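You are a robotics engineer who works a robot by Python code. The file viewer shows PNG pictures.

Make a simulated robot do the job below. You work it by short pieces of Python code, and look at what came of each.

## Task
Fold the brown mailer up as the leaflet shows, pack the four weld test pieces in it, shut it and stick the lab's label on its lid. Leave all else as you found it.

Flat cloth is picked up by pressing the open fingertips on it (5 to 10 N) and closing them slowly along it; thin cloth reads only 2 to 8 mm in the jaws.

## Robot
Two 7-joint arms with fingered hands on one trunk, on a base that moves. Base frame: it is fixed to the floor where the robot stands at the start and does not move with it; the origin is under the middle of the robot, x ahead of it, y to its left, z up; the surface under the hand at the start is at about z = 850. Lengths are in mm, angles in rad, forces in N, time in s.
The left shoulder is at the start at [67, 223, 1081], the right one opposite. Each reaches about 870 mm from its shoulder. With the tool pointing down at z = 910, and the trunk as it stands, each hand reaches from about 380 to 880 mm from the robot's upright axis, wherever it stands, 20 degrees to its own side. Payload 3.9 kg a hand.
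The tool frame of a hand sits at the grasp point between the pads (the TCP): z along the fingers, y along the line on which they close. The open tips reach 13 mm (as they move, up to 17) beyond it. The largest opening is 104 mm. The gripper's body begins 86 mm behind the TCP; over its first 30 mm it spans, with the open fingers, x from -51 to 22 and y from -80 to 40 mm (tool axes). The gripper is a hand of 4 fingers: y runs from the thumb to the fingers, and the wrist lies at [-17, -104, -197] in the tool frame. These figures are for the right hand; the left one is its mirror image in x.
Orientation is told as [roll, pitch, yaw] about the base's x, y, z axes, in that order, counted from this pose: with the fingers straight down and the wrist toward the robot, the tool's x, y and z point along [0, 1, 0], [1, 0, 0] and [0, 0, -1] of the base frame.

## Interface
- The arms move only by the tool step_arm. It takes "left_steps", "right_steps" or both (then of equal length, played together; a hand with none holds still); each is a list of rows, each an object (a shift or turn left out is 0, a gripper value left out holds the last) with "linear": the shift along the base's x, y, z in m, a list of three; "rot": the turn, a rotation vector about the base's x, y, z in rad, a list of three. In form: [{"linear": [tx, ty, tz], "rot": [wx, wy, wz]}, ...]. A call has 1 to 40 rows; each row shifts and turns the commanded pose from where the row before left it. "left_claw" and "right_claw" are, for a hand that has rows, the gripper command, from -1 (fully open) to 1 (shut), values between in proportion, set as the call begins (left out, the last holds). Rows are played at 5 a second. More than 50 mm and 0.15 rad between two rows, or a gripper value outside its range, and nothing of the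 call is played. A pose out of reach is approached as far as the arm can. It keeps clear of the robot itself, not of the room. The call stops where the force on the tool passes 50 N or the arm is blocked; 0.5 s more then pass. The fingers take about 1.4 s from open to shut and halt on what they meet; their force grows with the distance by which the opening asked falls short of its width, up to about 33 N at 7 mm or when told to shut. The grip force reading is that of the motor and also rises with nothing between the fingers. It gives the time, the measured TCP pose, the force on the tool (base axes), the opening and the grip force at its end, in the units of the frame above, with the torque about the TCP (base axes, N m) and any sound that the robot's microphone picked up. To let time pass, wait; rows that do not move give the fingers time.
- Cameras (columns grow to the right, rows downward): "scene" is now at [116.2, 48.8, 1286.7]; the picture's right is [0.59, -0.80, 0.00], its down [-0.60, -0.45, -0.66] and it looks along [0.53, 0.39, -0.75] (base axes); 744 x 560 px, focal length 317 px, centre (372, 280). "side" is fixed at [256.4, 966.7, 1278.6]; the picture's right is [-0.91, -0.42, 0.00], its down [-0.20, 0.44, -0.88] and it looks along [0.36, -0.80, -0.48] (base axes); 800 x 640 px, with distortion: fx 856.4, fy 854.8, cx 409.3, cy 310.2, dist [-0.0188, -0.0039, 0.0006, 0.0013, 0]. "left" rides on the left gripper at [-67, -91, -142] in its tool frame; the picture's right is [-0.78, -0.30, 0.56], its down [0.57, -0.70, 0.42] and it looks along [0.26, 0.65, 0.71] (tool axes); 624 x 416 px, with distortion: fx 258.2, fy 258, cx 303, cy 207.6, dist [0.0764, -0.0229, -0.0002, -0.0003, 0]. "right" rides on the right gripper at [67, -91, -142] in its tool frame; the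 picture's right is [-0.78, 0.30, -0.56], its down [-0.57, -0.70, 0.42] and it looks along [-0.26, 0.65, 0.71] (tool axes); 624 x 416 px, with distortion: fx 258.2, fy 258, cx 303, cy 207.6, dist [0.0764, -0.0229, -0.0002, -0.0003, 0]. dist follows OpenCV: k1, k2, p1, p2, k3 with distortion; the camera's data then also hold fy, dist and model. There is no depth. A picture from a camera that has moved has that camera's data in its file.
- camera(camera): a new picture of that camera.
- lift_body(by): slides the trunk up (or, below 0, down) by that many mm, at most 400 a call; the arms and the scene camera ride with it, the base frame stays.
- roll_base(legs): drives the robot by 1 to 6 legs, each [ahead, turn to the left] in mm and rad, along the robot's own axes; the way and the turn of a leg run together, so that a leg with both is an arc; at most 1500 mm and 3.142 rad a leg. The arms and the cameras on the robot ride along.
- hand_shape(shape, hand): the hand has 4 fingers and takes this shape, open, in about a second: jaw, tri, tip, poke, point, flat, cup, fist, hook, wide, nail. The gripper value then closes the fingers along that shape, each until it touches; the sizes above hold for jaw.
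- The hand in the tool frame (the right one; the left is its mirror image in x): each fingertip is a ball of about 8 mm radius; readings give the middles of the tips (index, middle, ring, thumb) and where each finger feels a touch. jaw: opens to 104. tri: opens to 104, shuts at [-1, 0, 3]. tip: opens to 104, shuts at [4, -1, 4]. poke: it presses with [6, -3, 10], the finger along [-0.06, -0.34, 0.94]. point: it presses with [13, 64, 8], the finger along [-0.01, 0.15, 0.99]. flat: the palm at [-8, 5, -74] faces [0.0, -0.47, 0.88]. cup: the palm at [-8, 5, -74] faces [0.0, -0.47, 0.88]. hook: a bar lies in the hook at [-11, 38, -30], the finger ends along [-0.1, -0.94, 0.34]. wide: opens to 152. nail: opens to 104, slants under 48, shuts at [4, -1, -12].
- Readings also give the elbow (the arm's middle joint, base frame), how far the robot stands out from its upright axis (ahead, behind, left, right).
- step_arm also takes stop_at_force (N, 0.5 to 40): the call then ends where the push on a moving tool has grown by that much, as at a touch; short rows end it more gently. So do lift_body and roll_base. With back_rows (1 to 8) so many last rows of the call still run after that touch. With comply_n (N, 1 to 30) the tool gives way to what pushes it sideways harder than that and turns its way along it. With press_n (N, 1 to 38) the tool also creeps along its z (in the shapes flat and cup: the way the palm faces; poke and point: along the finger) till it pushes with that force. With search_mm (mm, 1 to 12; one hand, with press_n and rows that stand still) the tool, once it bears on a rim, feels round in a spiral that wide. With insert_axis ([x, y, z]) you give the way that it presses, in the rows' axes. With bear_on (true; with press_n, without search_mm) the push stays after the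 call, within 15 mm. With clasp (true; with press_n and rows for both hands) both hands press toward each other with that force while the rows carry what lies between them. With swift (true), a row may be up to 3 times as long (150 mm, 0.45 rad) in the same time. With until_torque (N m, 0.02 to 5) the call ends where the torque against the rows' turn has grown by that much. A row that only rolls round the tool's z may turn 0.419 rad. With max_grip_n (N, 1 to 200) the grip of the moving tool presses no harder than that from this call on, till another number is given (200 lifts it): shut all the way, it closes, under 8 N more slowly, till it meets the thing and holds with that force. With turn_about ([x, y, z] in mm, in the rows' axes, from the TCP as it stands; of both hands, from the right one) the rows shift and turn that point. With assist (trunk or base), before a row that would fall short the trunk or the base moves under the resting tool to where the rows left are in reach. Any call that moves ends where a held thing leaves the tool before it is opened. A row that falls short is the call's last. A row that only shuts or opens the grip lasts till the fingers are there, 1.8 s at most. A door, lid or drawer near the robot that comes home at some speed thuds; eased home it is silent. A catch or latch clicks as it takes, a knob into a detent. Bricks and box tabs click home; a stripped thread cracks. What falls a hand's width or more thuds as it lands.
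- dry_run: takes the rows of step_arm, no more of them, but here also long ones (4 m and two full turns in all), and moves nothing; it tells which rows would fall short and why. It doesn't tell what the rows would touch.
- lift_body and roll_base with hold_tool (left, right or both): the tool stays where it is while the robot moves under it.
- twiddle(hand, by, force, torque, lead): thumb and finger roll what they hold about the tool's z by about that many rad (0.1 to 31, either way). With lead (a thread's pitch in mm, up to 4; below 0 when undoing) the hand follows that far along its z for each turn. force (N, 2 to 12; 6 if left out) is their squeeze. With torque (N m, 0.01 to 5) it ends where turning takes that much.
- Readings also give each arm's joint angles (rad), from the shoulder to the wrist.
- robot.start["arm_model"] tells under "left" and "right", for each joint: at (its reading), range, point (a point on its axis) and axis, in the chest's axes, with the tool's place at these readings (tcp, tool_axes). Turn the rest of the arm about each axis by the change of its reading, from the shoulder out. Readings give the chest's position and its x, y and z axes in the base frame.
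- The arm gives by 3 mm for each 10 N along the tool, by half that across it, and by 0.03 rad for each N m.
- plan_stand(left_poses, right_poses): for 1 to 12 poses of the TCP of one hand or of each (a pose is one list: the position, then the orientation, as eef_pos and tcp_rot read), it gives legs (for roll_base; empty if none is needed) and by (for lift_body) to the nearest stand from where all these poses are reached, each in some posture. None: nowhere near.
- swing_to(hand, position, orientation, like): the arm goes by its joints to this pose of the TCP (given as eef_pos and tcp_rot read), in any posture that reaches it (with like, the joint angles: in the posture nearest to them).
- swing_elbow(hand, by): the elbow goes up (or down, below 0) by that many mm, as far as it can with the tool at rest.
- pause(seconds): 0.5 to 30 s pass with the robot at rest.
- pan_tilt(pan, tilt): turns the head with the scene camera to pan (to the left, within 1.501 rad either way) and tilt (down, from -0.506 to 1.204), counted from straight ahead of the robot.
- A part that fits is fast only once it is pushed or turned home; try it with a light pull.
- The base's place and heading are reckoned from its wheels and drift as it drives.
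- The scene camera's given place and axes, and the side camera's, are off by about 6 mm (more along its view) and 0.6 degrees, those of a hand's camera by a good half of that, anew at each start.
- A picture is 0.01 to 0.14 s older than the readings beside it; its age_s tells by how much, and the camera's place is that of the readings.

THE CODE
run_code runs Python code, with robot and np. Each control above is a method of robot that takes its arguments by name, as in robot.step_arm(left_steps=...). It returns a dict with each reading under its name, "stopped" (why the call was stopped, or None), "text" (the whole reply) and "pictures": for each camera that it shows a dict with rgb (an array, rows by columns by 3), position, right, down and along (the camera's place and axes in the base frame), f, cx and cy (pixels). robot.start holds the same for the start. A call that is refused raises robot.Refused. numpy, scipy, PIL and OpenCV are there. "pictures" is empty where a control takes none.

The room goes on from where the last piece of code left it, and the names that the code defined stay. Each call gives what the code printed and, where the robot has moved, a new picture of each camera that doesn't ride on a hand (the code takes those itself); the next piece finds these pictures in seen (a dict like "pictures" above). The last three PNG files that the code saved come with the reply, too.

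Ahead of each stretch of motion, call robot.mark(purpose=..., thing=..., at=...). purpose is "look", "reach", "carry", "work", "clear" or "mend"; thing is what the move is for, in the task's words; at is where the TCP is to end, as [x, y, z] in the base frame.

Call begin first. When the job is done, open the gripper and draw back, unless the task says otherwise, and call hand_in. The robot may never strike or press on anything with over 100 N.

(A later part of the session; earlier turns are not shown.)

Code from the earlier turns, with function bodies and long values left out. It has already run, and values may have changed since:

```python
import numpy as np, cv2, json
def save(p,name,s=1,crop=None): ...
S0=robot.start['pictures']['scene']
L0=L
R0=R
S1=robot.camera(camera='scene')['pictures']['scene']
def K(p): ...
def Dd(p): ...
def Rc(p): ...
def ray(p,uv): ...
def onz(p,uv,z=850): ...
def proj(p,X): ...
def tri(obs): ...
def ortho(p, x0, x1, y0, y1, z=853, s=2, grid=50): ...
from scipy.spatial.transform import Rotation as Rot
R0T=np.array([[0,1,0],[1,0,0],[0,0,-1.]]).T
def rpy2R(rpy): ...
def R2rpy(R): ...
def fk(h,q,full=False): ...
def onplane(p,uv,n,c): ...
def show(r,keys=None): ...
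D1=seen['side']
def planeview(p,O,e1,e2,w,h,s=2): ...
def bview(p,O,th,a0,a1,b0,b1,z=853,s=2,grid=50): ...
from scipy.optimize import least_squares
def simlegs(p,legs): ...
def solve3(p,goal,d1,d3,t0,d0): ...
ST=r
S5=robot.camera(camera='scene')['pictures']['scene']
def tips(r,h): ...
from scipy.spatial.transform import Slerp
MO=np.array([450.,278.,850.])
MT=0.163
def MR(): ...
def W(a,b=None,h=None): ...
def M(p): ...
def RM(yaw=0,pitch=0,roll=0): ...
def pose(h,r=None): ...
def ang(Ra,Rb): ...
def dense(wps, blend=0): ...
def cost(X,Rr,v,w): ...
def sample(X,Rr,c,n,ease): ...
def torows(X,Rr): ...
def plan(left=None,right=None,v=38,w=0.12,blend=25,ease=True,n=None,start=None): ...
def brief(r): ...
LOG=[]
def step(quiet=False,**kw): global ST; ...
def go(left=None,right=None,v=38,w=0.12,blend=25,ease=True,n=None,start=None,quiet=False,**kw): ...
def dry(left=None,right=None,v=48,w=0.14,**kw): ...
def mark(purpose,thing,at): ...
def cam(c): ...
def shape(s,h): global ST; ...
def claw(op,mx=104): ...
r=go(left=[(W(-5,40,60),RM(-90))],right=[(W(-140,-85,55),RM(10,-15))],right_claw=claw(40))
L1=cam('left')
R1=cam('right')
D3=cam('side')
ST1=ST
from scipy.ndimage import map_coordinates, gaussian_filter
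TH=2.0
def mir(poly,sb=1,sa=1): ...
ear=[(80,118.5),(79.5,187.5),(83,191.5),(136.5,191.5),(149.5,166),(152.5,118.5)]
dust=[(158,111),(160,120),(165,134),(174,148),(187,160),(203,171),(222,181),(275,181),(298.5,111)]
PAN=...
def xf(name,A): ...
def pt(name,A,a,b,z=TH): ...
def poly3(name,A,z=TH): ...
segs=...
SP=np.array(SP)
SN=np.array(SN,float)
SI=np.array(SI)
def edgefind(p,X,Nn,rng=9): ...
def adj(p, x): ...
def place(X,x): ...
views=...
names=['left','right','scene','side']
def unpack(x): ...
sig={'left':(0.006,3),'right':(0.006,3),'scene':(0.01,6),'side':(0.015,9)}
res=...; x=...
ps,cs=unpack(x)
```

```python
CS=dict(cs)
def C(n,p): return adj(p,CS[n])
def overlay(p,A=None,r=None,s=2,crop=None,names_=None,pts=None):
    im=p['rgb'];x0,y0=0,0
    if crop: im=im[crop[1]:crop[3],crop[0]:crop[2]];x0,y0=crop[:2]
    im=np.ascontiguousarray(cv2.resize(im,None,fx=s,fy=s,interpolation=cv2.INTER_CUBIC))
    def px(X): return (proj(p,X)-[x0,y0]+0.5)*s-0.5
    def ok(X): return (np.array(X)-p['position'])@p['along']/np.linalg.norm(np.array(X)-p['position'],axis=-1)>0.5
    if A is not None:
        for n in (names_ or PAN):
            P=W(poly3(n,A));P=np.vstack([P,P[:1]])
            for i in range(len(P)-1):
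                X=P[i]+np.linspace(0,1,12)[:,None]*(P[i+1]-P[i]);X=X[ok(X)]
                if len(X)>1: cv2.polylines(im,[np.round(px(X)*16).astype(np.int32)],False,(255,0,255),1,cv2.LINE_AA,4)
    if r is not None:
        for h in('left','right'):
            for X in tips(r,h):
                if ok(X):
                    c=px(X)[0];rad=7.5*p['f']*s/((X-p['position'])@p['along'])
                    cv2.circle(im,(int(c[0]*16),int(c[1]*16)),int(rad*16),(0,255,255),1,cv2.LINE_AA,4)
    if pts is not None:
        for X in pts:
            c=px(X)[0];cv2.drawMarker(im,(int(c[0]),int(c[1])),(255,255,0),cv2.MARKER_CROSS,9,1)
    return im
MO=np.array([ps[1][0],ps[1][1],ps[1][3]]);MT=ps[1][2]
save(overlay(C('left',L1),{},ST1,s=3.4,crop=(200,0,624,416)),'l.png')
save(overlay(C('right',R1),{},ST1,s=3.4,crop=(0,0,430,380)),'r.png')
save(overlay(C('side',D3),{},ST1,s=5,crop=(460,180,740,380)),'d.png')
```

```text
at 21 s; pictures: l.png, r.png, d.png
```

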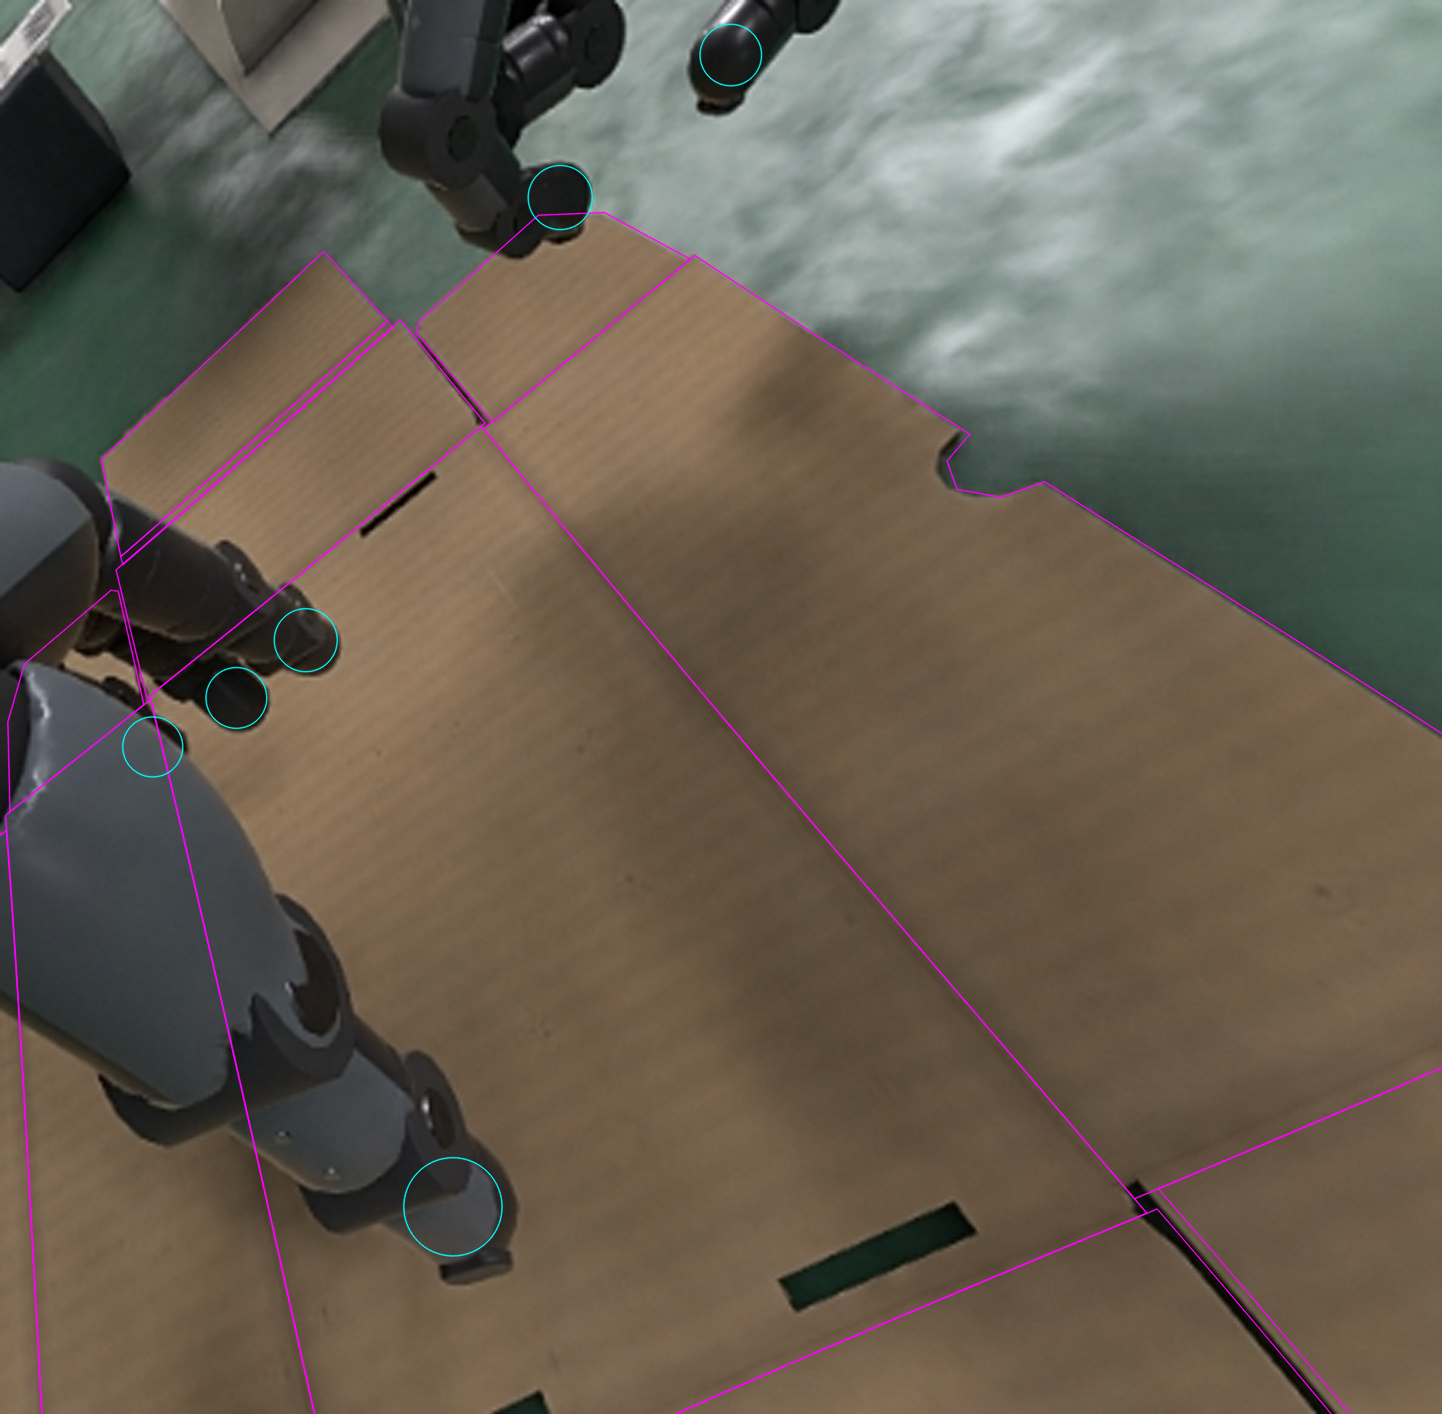

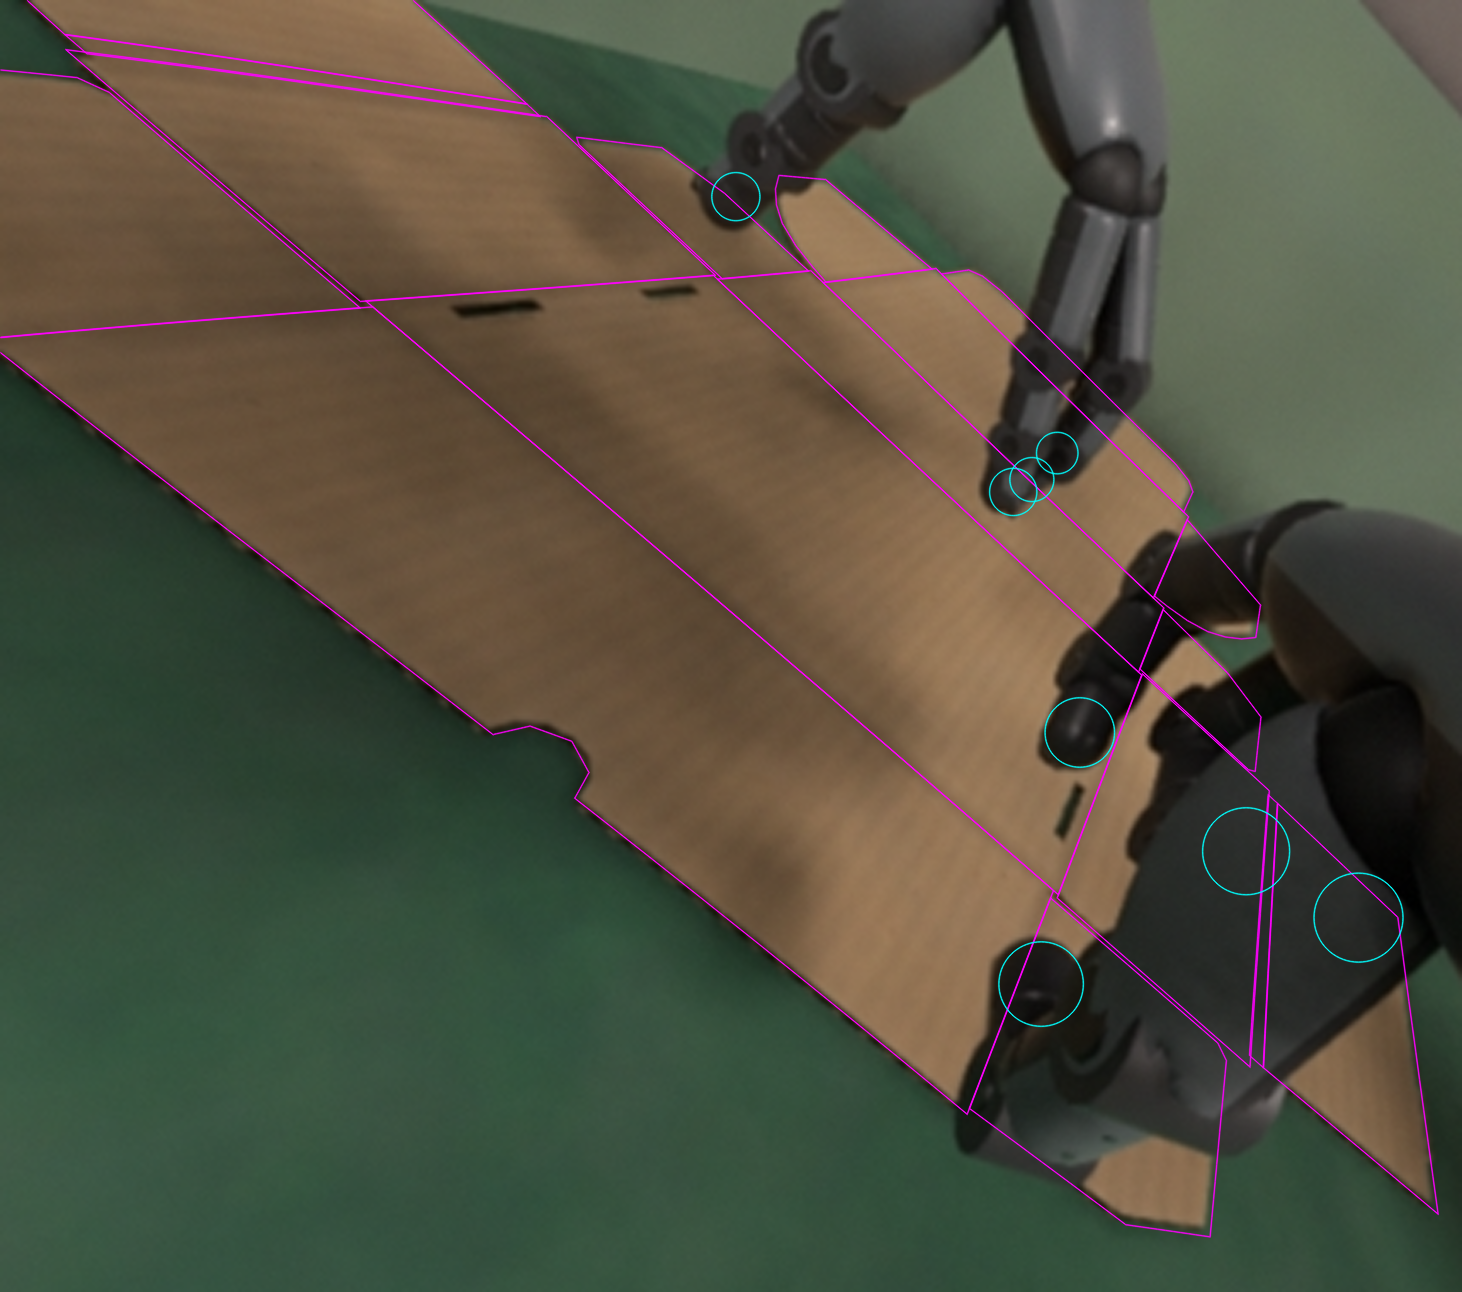

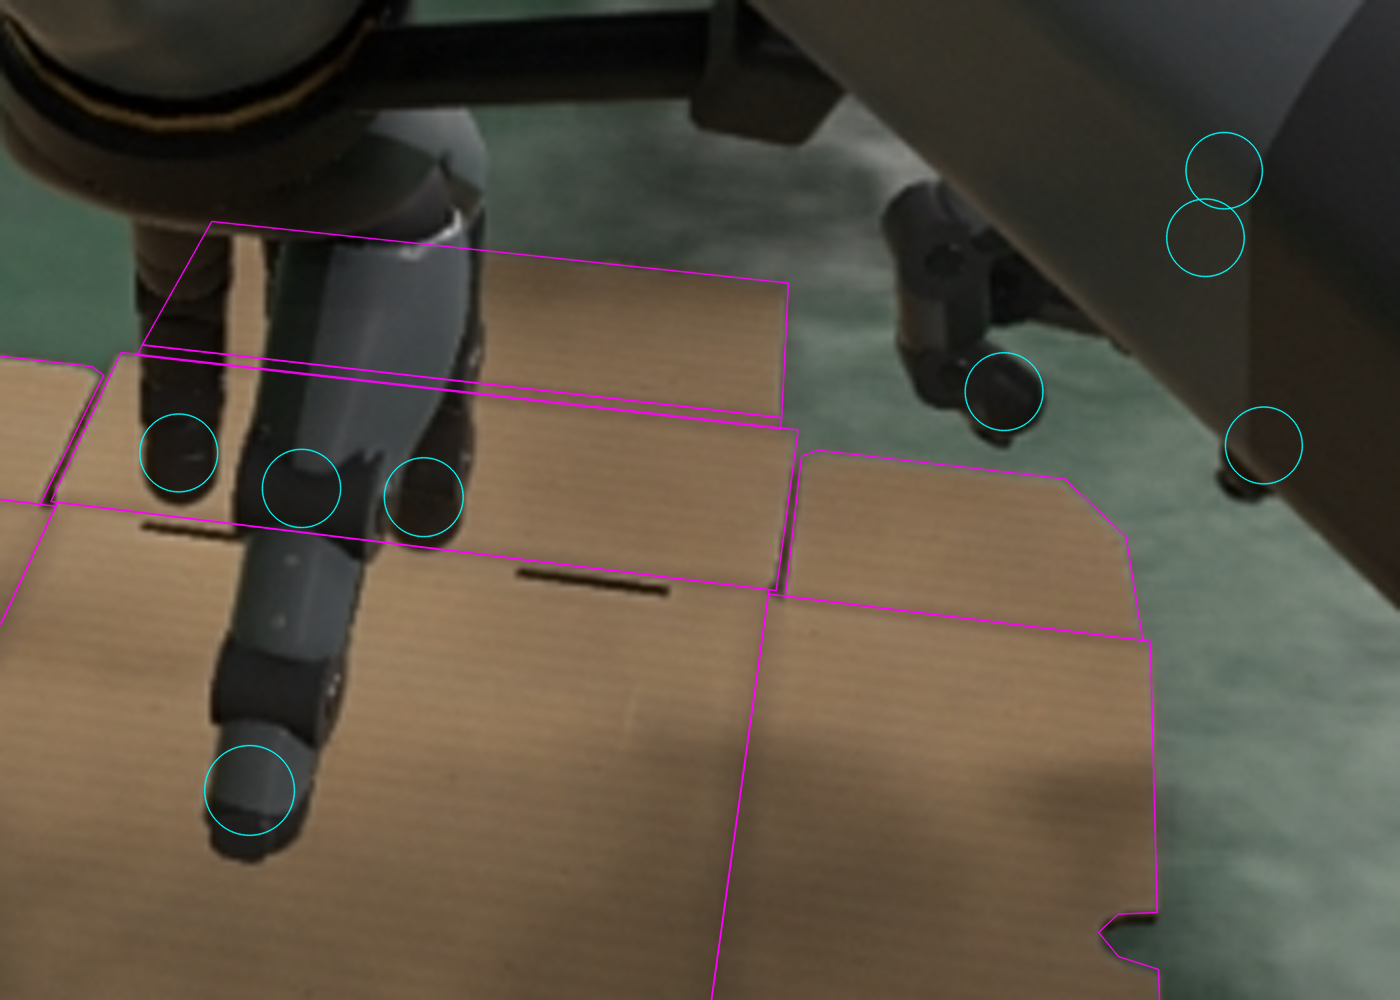

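```python
FI={'index':0,'middle':1,'ring':2,'thumb':3}
def tp(h,f,P,R,off=None):
    o=np.array(off if off is not None else ST[h+'_fingertips'][FI[f]],float)
    return (W(P)-R@o,R)
Z0=[{'linear':[0,0,0]}]
RF=RM(5,-15)
mark('reach','brown mailer',W(-5,35,14))
go(left=[(W(-5,35,18),RM(-90,1))],right=[tp('right','thumb',(-168,-90,17),RF)],v=20,quiet=True)
mark('work','brown mailer',W(-5,35,12))
step(left_steps=Z0*5,press_n=14,bear_on=True)
mark('reach','front wall of the brown mailer',tp('right','thumb',(-168,-90,10),RF)[0])
step(right_steps=[{'linear':[0,0,-0.002]}]*6,stop_at_force=2)
def snap(A=None,cams=('left','right','side'),crops={}):
    global PIC
    PIC={}
    for c in cams:
        p=C(c,cam(c));PIC[c]=p
        cr=crops.get(c);w_=(cr[2]-cr[0]) if cr else p['rgb'].shape[1];h_=(cr[3]-cr[1]) if cr else p['rgb'].shape[0]
        s=min(1300/w_,1100/h_)
        save(overlay(p,A,None,s=s,crop=cr),c+'.png')
snap(crops={'left':(280,0,560,200),'side':(520,160,800,400)})
```

```text
stopped: None | t 23.9 | chest z 1231.4
left M [-5.3 36.3 15.1] ypr [-90.3  -0.7   0.6] F [-2.2  3.1 13.8] T [-0.82, -0.25, -0.12] op 103.4 g 0.1 jaw
    tips [[-17.8, -23.0, 13.1], [5.5, -23.7, 13.2], [29.5, -23.6, 16.5], [-4.2, 96.7, 13.2]] q [0.64, 0.57, -0.66, 1.6, 1.31, -1.26, -0.82]
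right M [-140.   -87.4   13.3] ypr [  5.1 -15.    0.1] F [0.1 0.3 0.6] T [-0.02, 0.01, -0.01] op 39.8 g 0.1 nail
    tips [[-117.6, -75.6, 32.1], [-153.7, -100.1, 57.0], [-158.2, -119.2, 63.6], [-169.7, -89.6, 18.7]] q [1.68, 0.74, -2.12, 2.27, -2.86, 1.29, -0.86]
  * left_mean force [-2.01, 1.98, 10.6]
  * left_still pressing with 14
  * left_touch [None, [8.5, 61.6, 12.8], None, None]
  * right_mean force [-0.07, 0.04, -0.08]
  * left joints allow a turn about the tool's z of [2.443, -2.793]
stopped: stopped in row 6 (right hand): the force on the tool changed by as much as was asked; the commanded pose now lies on the row's line, as far along as the tool got | t 25.7 | chest z 1230.1
left M [-5.2 36.5 15.6] ypr [-90.3  -0.9   0.6] F [-1.7  4.2 13.8] T [-0.82, -0.27, -0.13] op 103.9 g 0.2 jaw
    tips [[-17.8, -22.8, 13.8], [5.5, -23.7, 13.1], [29.5, -23.5, 17.2], [-4.1, 96.9, 13.5]] q [0.64, 0.58, -0.66, 1.61, 1.31, -1.26, -0.82]
right M [-138.9  -87.6    3.9] ypr [  5.1 -14.9  -0.1] F [ 0.3 -0.5  1.1] T [-0.04, 0.02, 0.02] op 40.5 g 0.0 nail
    tips [[-116.5, -75.8, 22.7], [-152.6, -100.2, 47.6], [-157.0, -119.3, 54.3], [-169.8, -90.7, 8.8]] q [1.71, 0.68, -2.16, 2.24, -2.86, 1.28, -0.79]
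  * left_still pressing with 14
  * left_touch [None, [8.0, 62.7, 11.2], None, None]
  * right_touch [None, None, None, [-2.4, -52.0, -10.5]]
  * right joints allow a turn about the tool's z of [5.934, 0.0]
  * stopped in row 6 (right hand) the force on the tool changed by as much as was asked; the commanded pose now lies on the row's line, as far along as the tool got
at 26 s; pictures: scene, side, left.png, right.png, side.png
```

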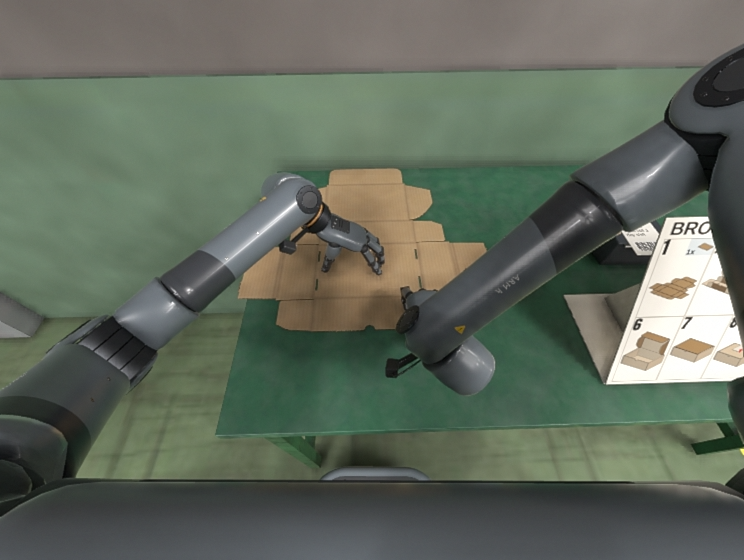

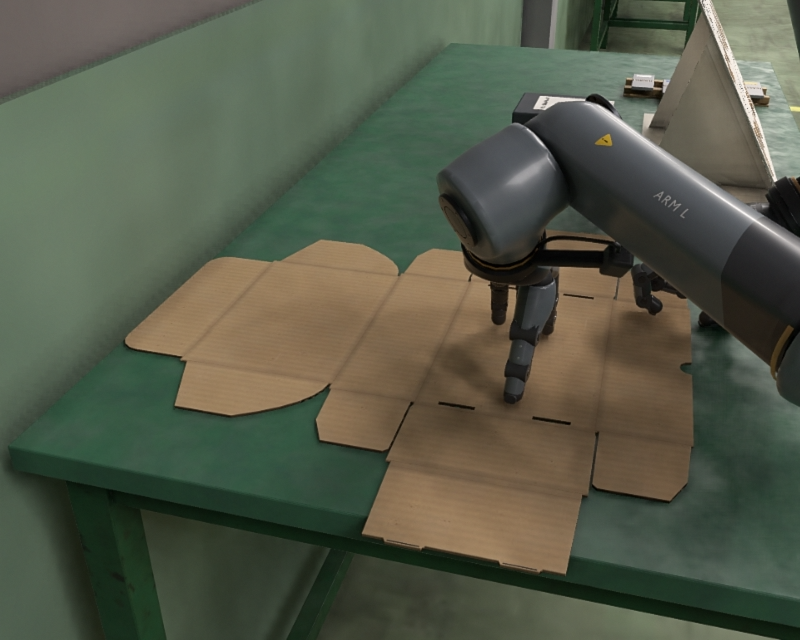

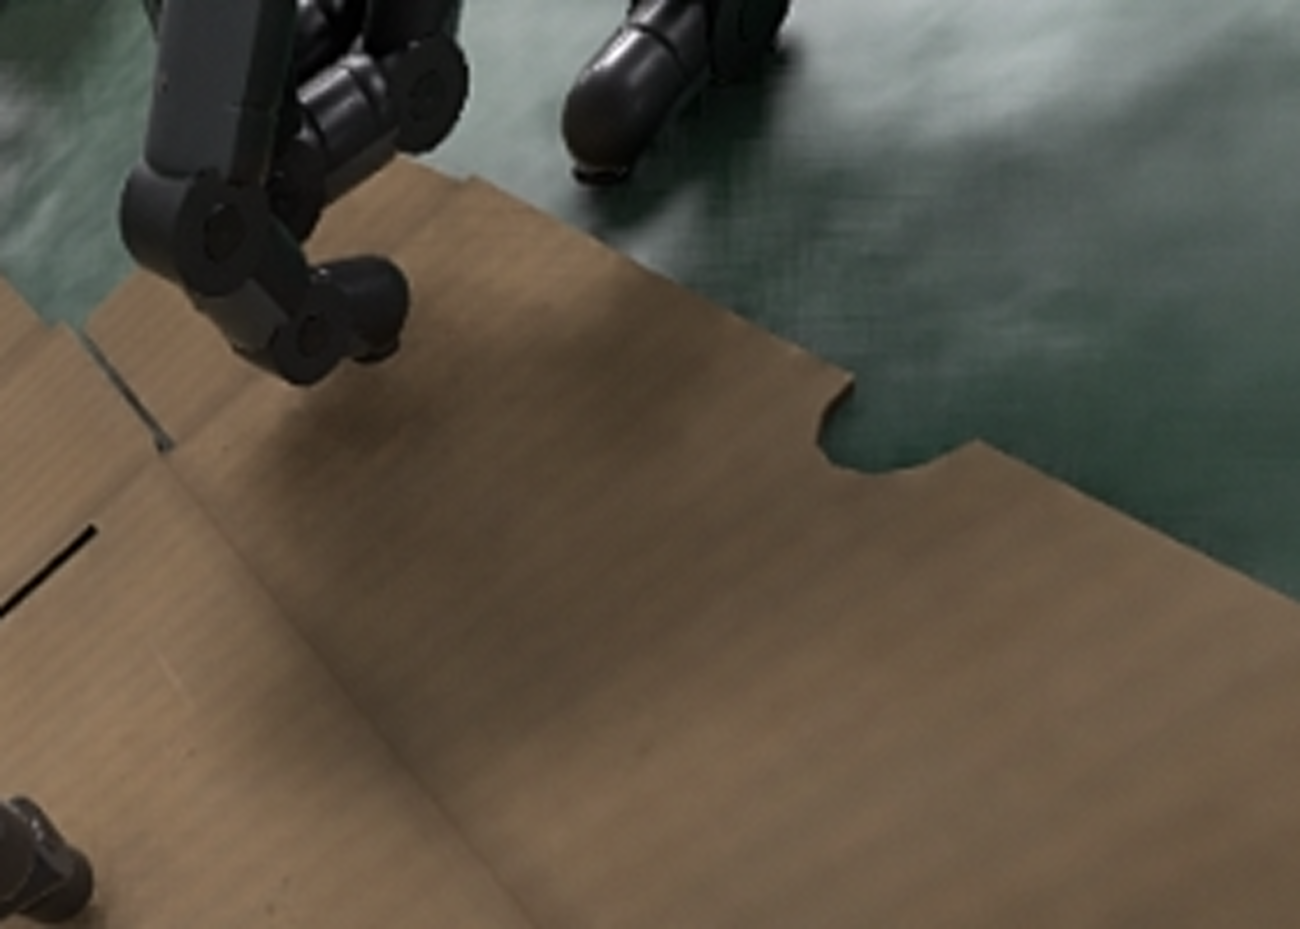

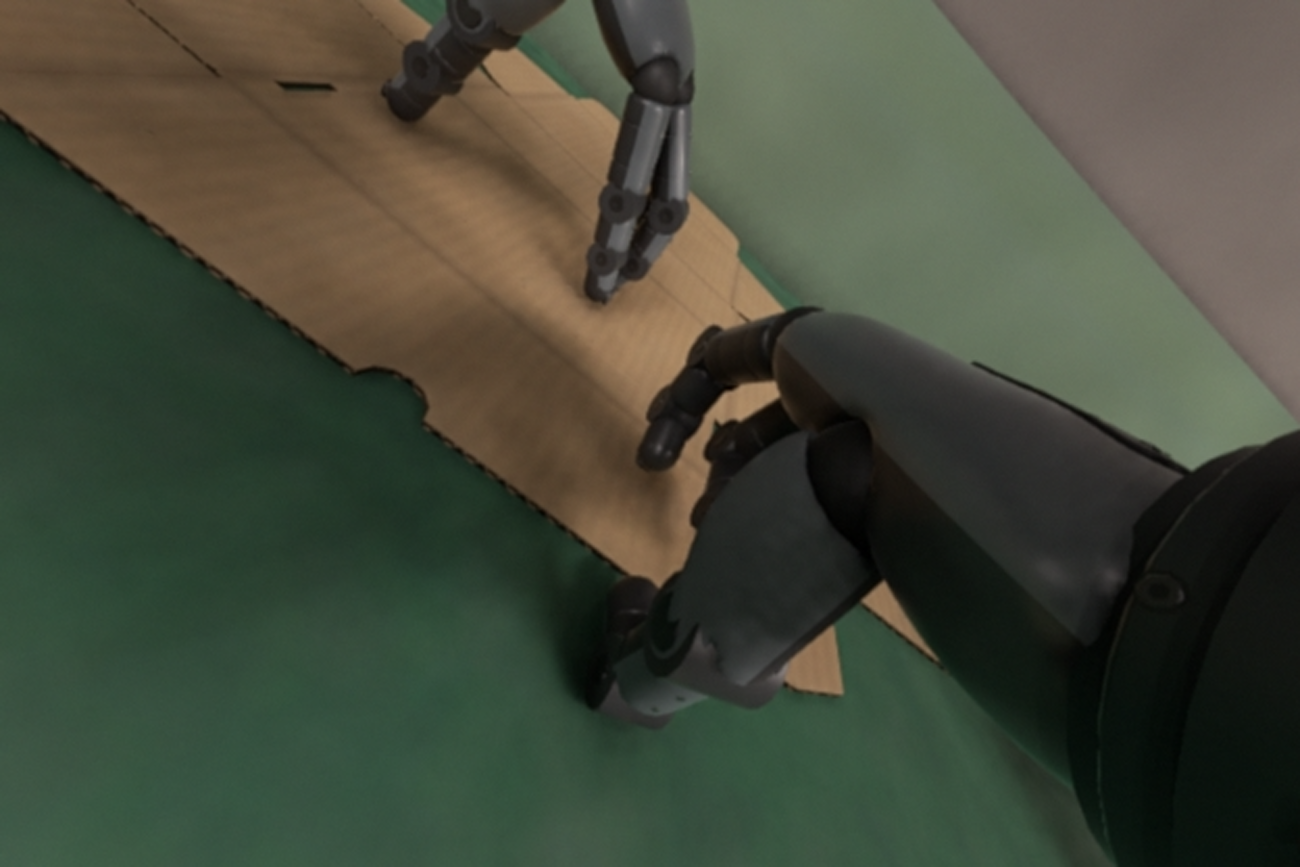

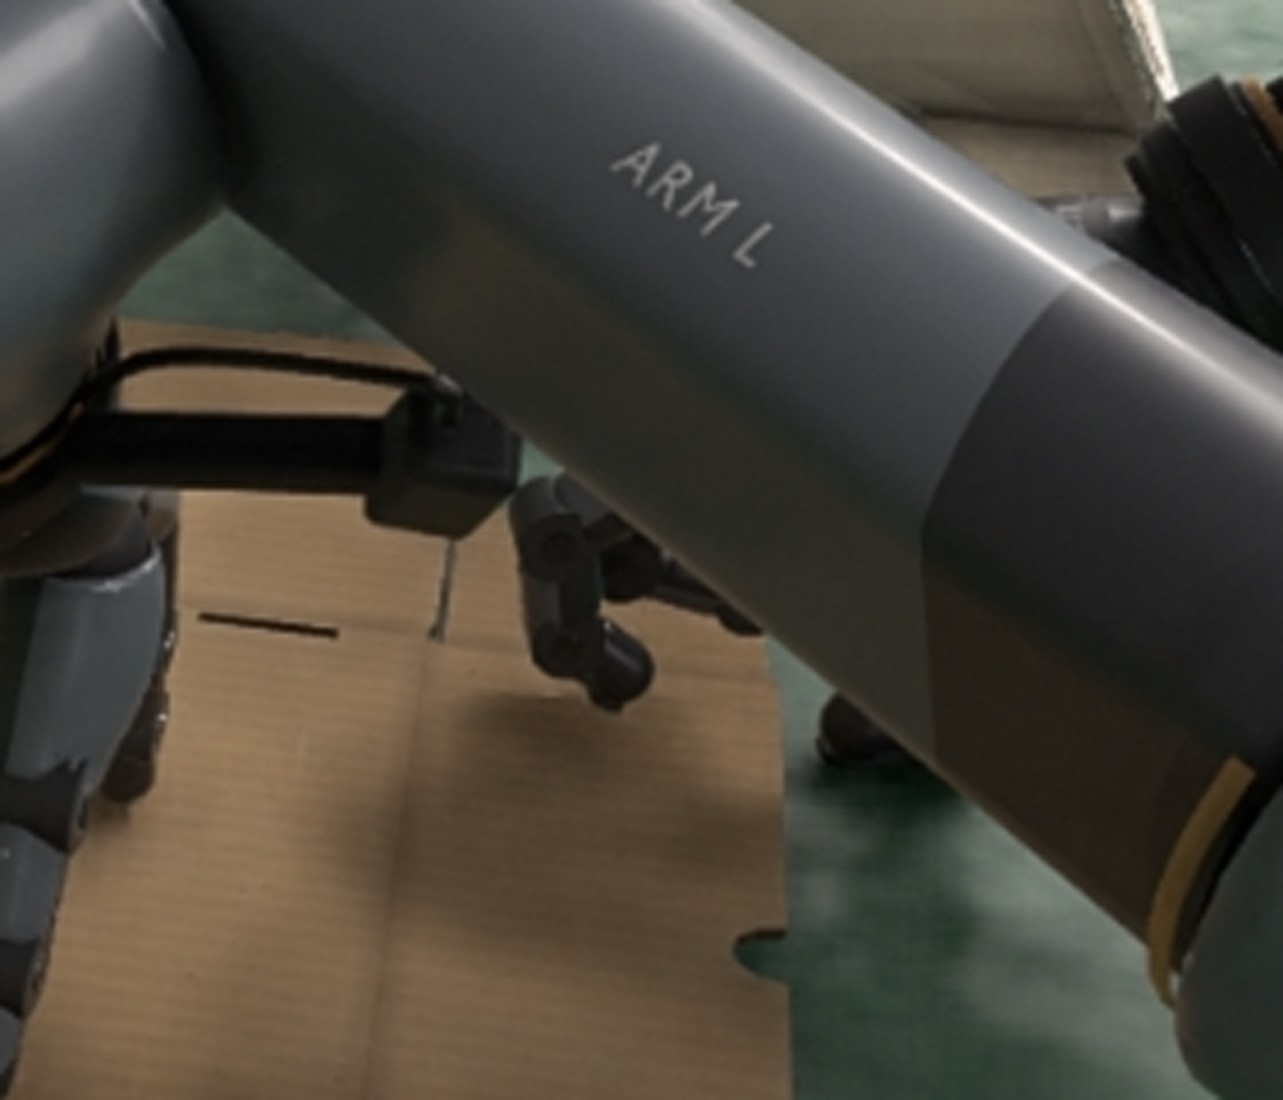

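```python
X,e=tri([(PIC['left'],(409.3,37.5)),(PIC['side'],(699.8,322.8))]);print(M(X),e)
p,R=pose('right');print('nail in tool',R.T@(X-p),ST['right_fingertips'])
RF=RM(3,-8)
go(right=[tp('right','thumb',(-165,-90,11.5),RF)],v=10,w=0.06,quiet=True)
step(right_steps=[{'linear':[0,0,-0.001]}]*6,stop_at_force=2)
snap(crops={'left':(340,0,480,100),'side':(640,260,760,360)},cams=('left','side'))
```

```text
[-164.2  -93.7   -0.5] [array([0. , 0.3]), array([ 0.1, -0.2])]
nail in tool [ -3.8 -26.   -2.3] [[9.8, 27.4, -12.1], [-11.4, -3.0, -46.0], [-30.0, -7.2, -54.0], [-0.3, -28.7, -12.7]]
stopped: stopped in row 4 (right hand): the force on the tool changed by as much as was asked; the commanded pose now lies on the row's line, as far along as the tool got | t 28.6 | chest z 1230.1
left M [-5.2 36.5 15.6] ypr [-90.4  -0.8   0.6] F [-1.7  5.4 14. ] T [-0.81, -0.25, -0.06] op 104.0 g 0.1 jaw
    tips [[-17.9, -22.8, 13.7], [5.4, -23.7, 13.0], [29.5, -23.5, 17.1], [-4.0, 96.9, 13.6]] q [0.64, 0.58, -0.66, 1.6, 1.31, -1.26, -0.82]
right M [-133.7  -88.9    0.1] ypr [ 2.8 -8.1  0.2] F [0.3 0.8 1.8] T [0.0, 0.02, 0.0] op 40.2 g 0.1 nail
    tips [[-108.7, -77.9, 16.0], [-142.6, -100.9, 45.2], [-146.9, -119.7, 52.5], [-164.1, -89.0, 8.6]] q [1.74, 0.71, -2.14, 2.18, -2.7, 1.13, -0.87]
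  * left_still pressing with 14
  * left_touch [None, [9.3, 62.8, 11.7], None, None]
  * right_touch [None, None, None, [5.3, -31.4, -4.6]]
  * right joints allow a turn about the tool's z of [5.236, -2.443]
  * stopped in row 4 (right hand) the force on the tool changed by as much as was asked; the commanded pose now lies on the row's line, as far along as the tool got
at 29 s; pictures: scene, side, left.png, side.png
```

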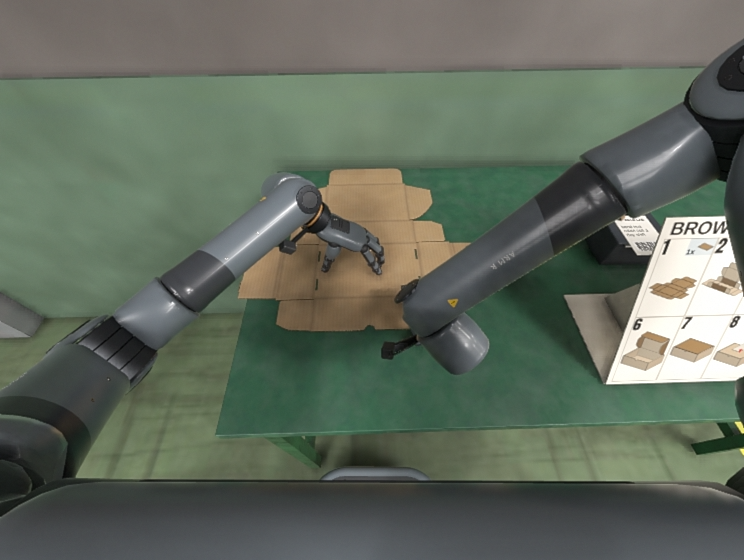

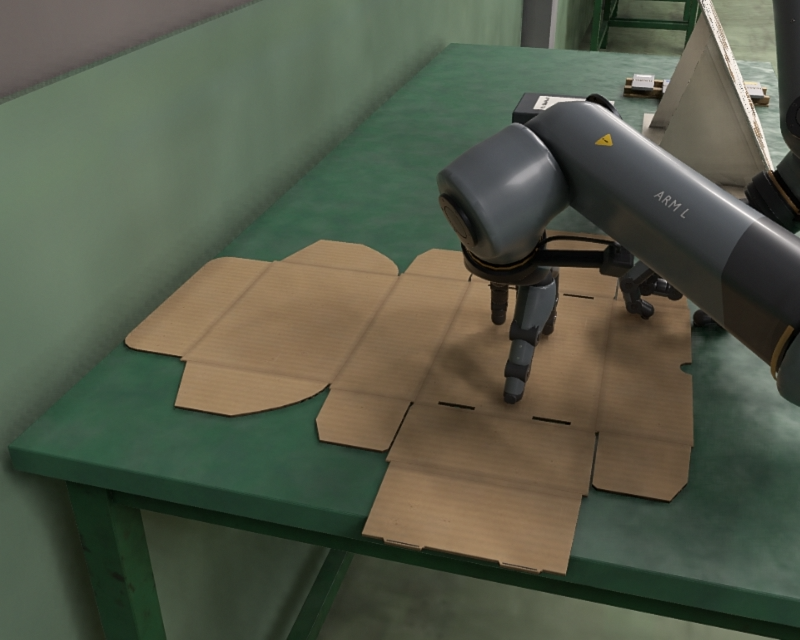

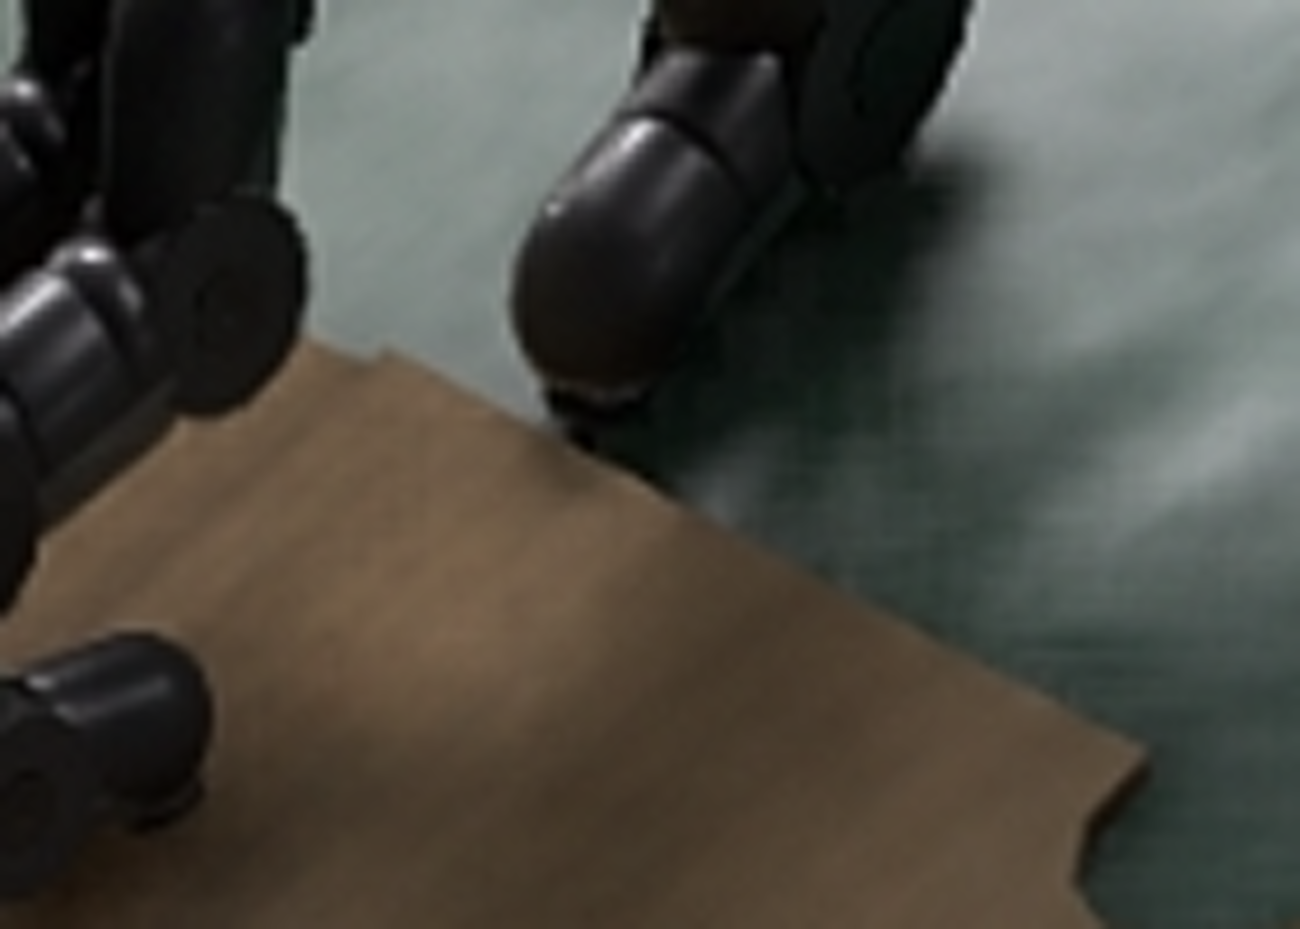

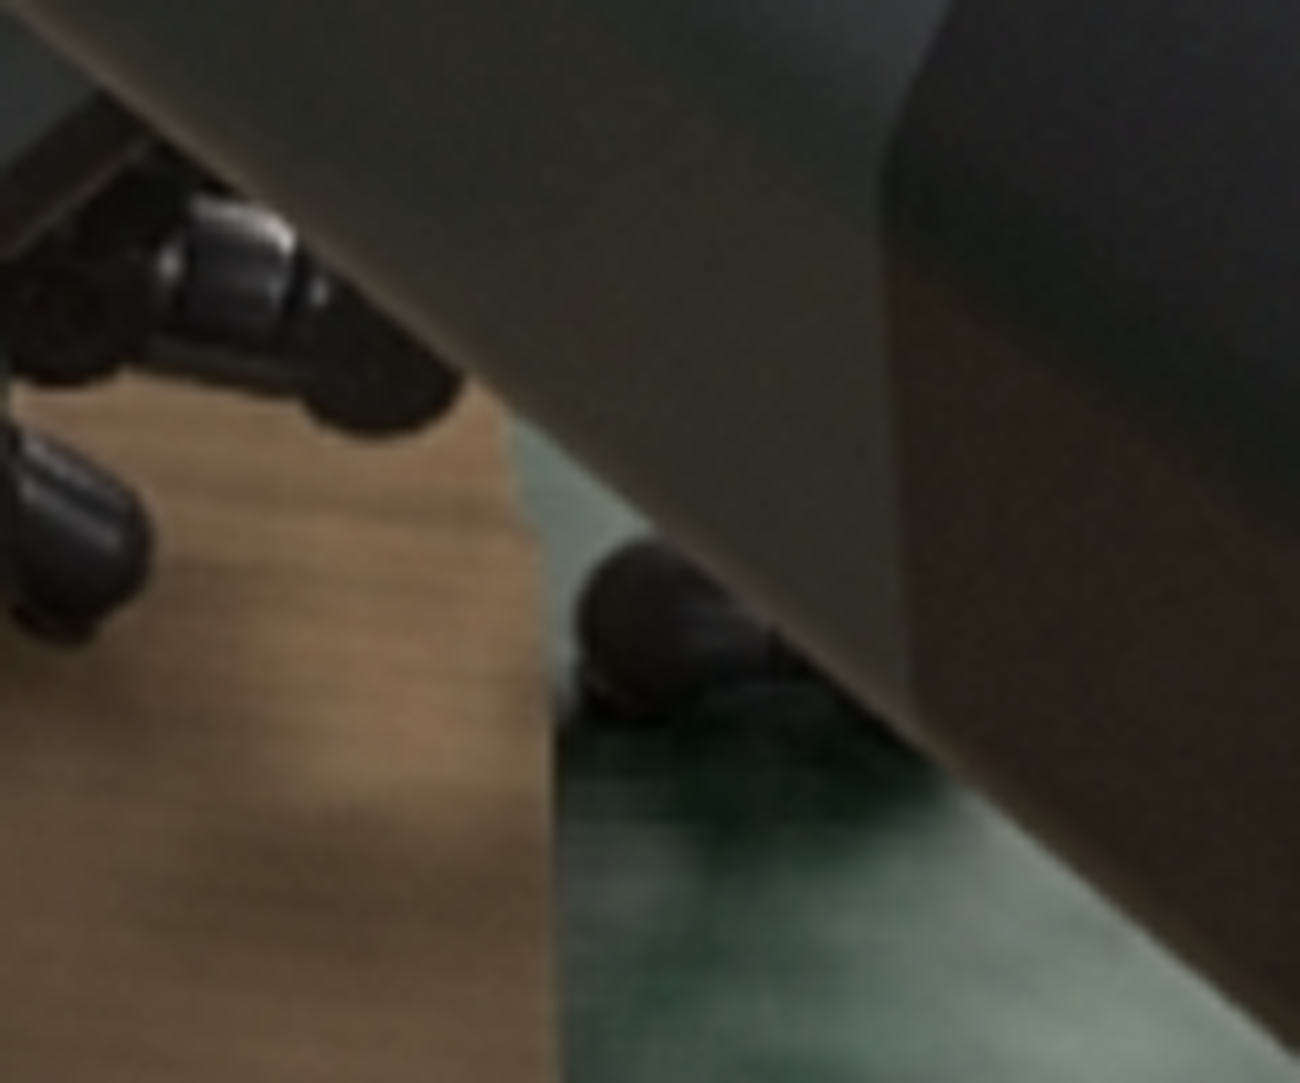

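```python
def lin(a,b,h,n=1): return [{'linear':[float(x) for x in MR()@np.array([a,b,h],float)/1000]} for _ in range(n)]
mark('work','front wall of the brown mailer',W(-122,-89,0))
step(right_steps=lin(1.5,0,-0.05,9),stop_at_force=4)
snap(crops={'left':(340,0,480,100),'side':(640,260,760,360)},cams=('left','side'))
```

```text
stopped: stopped in row 4 (right hand): the force on the tool changed by as much as was asked; the commanded pose now lies on the row's line, as far along as the tool got | t 30.0 | chest z 1230.1
left M [-6.5 38.2 15.4] ypr [-90.4  -0.7   0.6] F [-2.6  3.4 13.3] T [-0.74, -0.23, -0.04] op 104.0 g 0.1 jaw
    tips [[-19.1, -21.2, 13.4], [4.2, -22.1, 12.7], [28.2, -21.9, 16.8], [-5.2, 98.5, 13.5]] q [0.64, 0.58, -0.66, 1.6, 1.31, -1.26, -0.82]
right M [-132.   -89.1    1.7] ypr [ 2.8 -8.1  0.2] F [-0.9  1.2  1.6] T [0.03, 0.02, 0.02] op 39.9 g 0.1 nail
    tips [[-107.1, -78.1, 17.6], [-140.9, -101.1, 46.8], [-145.2, -119.9, 54.1], [-162.2, -90.3, 10.2]] q [1.75, 0.71, -2.14, 2.17, -2.69, 1.12, -0.87]
  * left_still pressing with 14
  * left_touch [None, [9.0, 62.9, 12.4], None, None]
  * right_touch [None, None, None, [-0.4, -28.0, -4.2]]
  * right joints allow a turn about the tool's z of [5.236, -2.443]
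  * stopped in row 4 (right hand) the force on the tool changed by as much as was asked; the commanded pose now lies on the row's line, as far along as the tool got
at 30 s; pictures: scene, side, left.png, side.png
```

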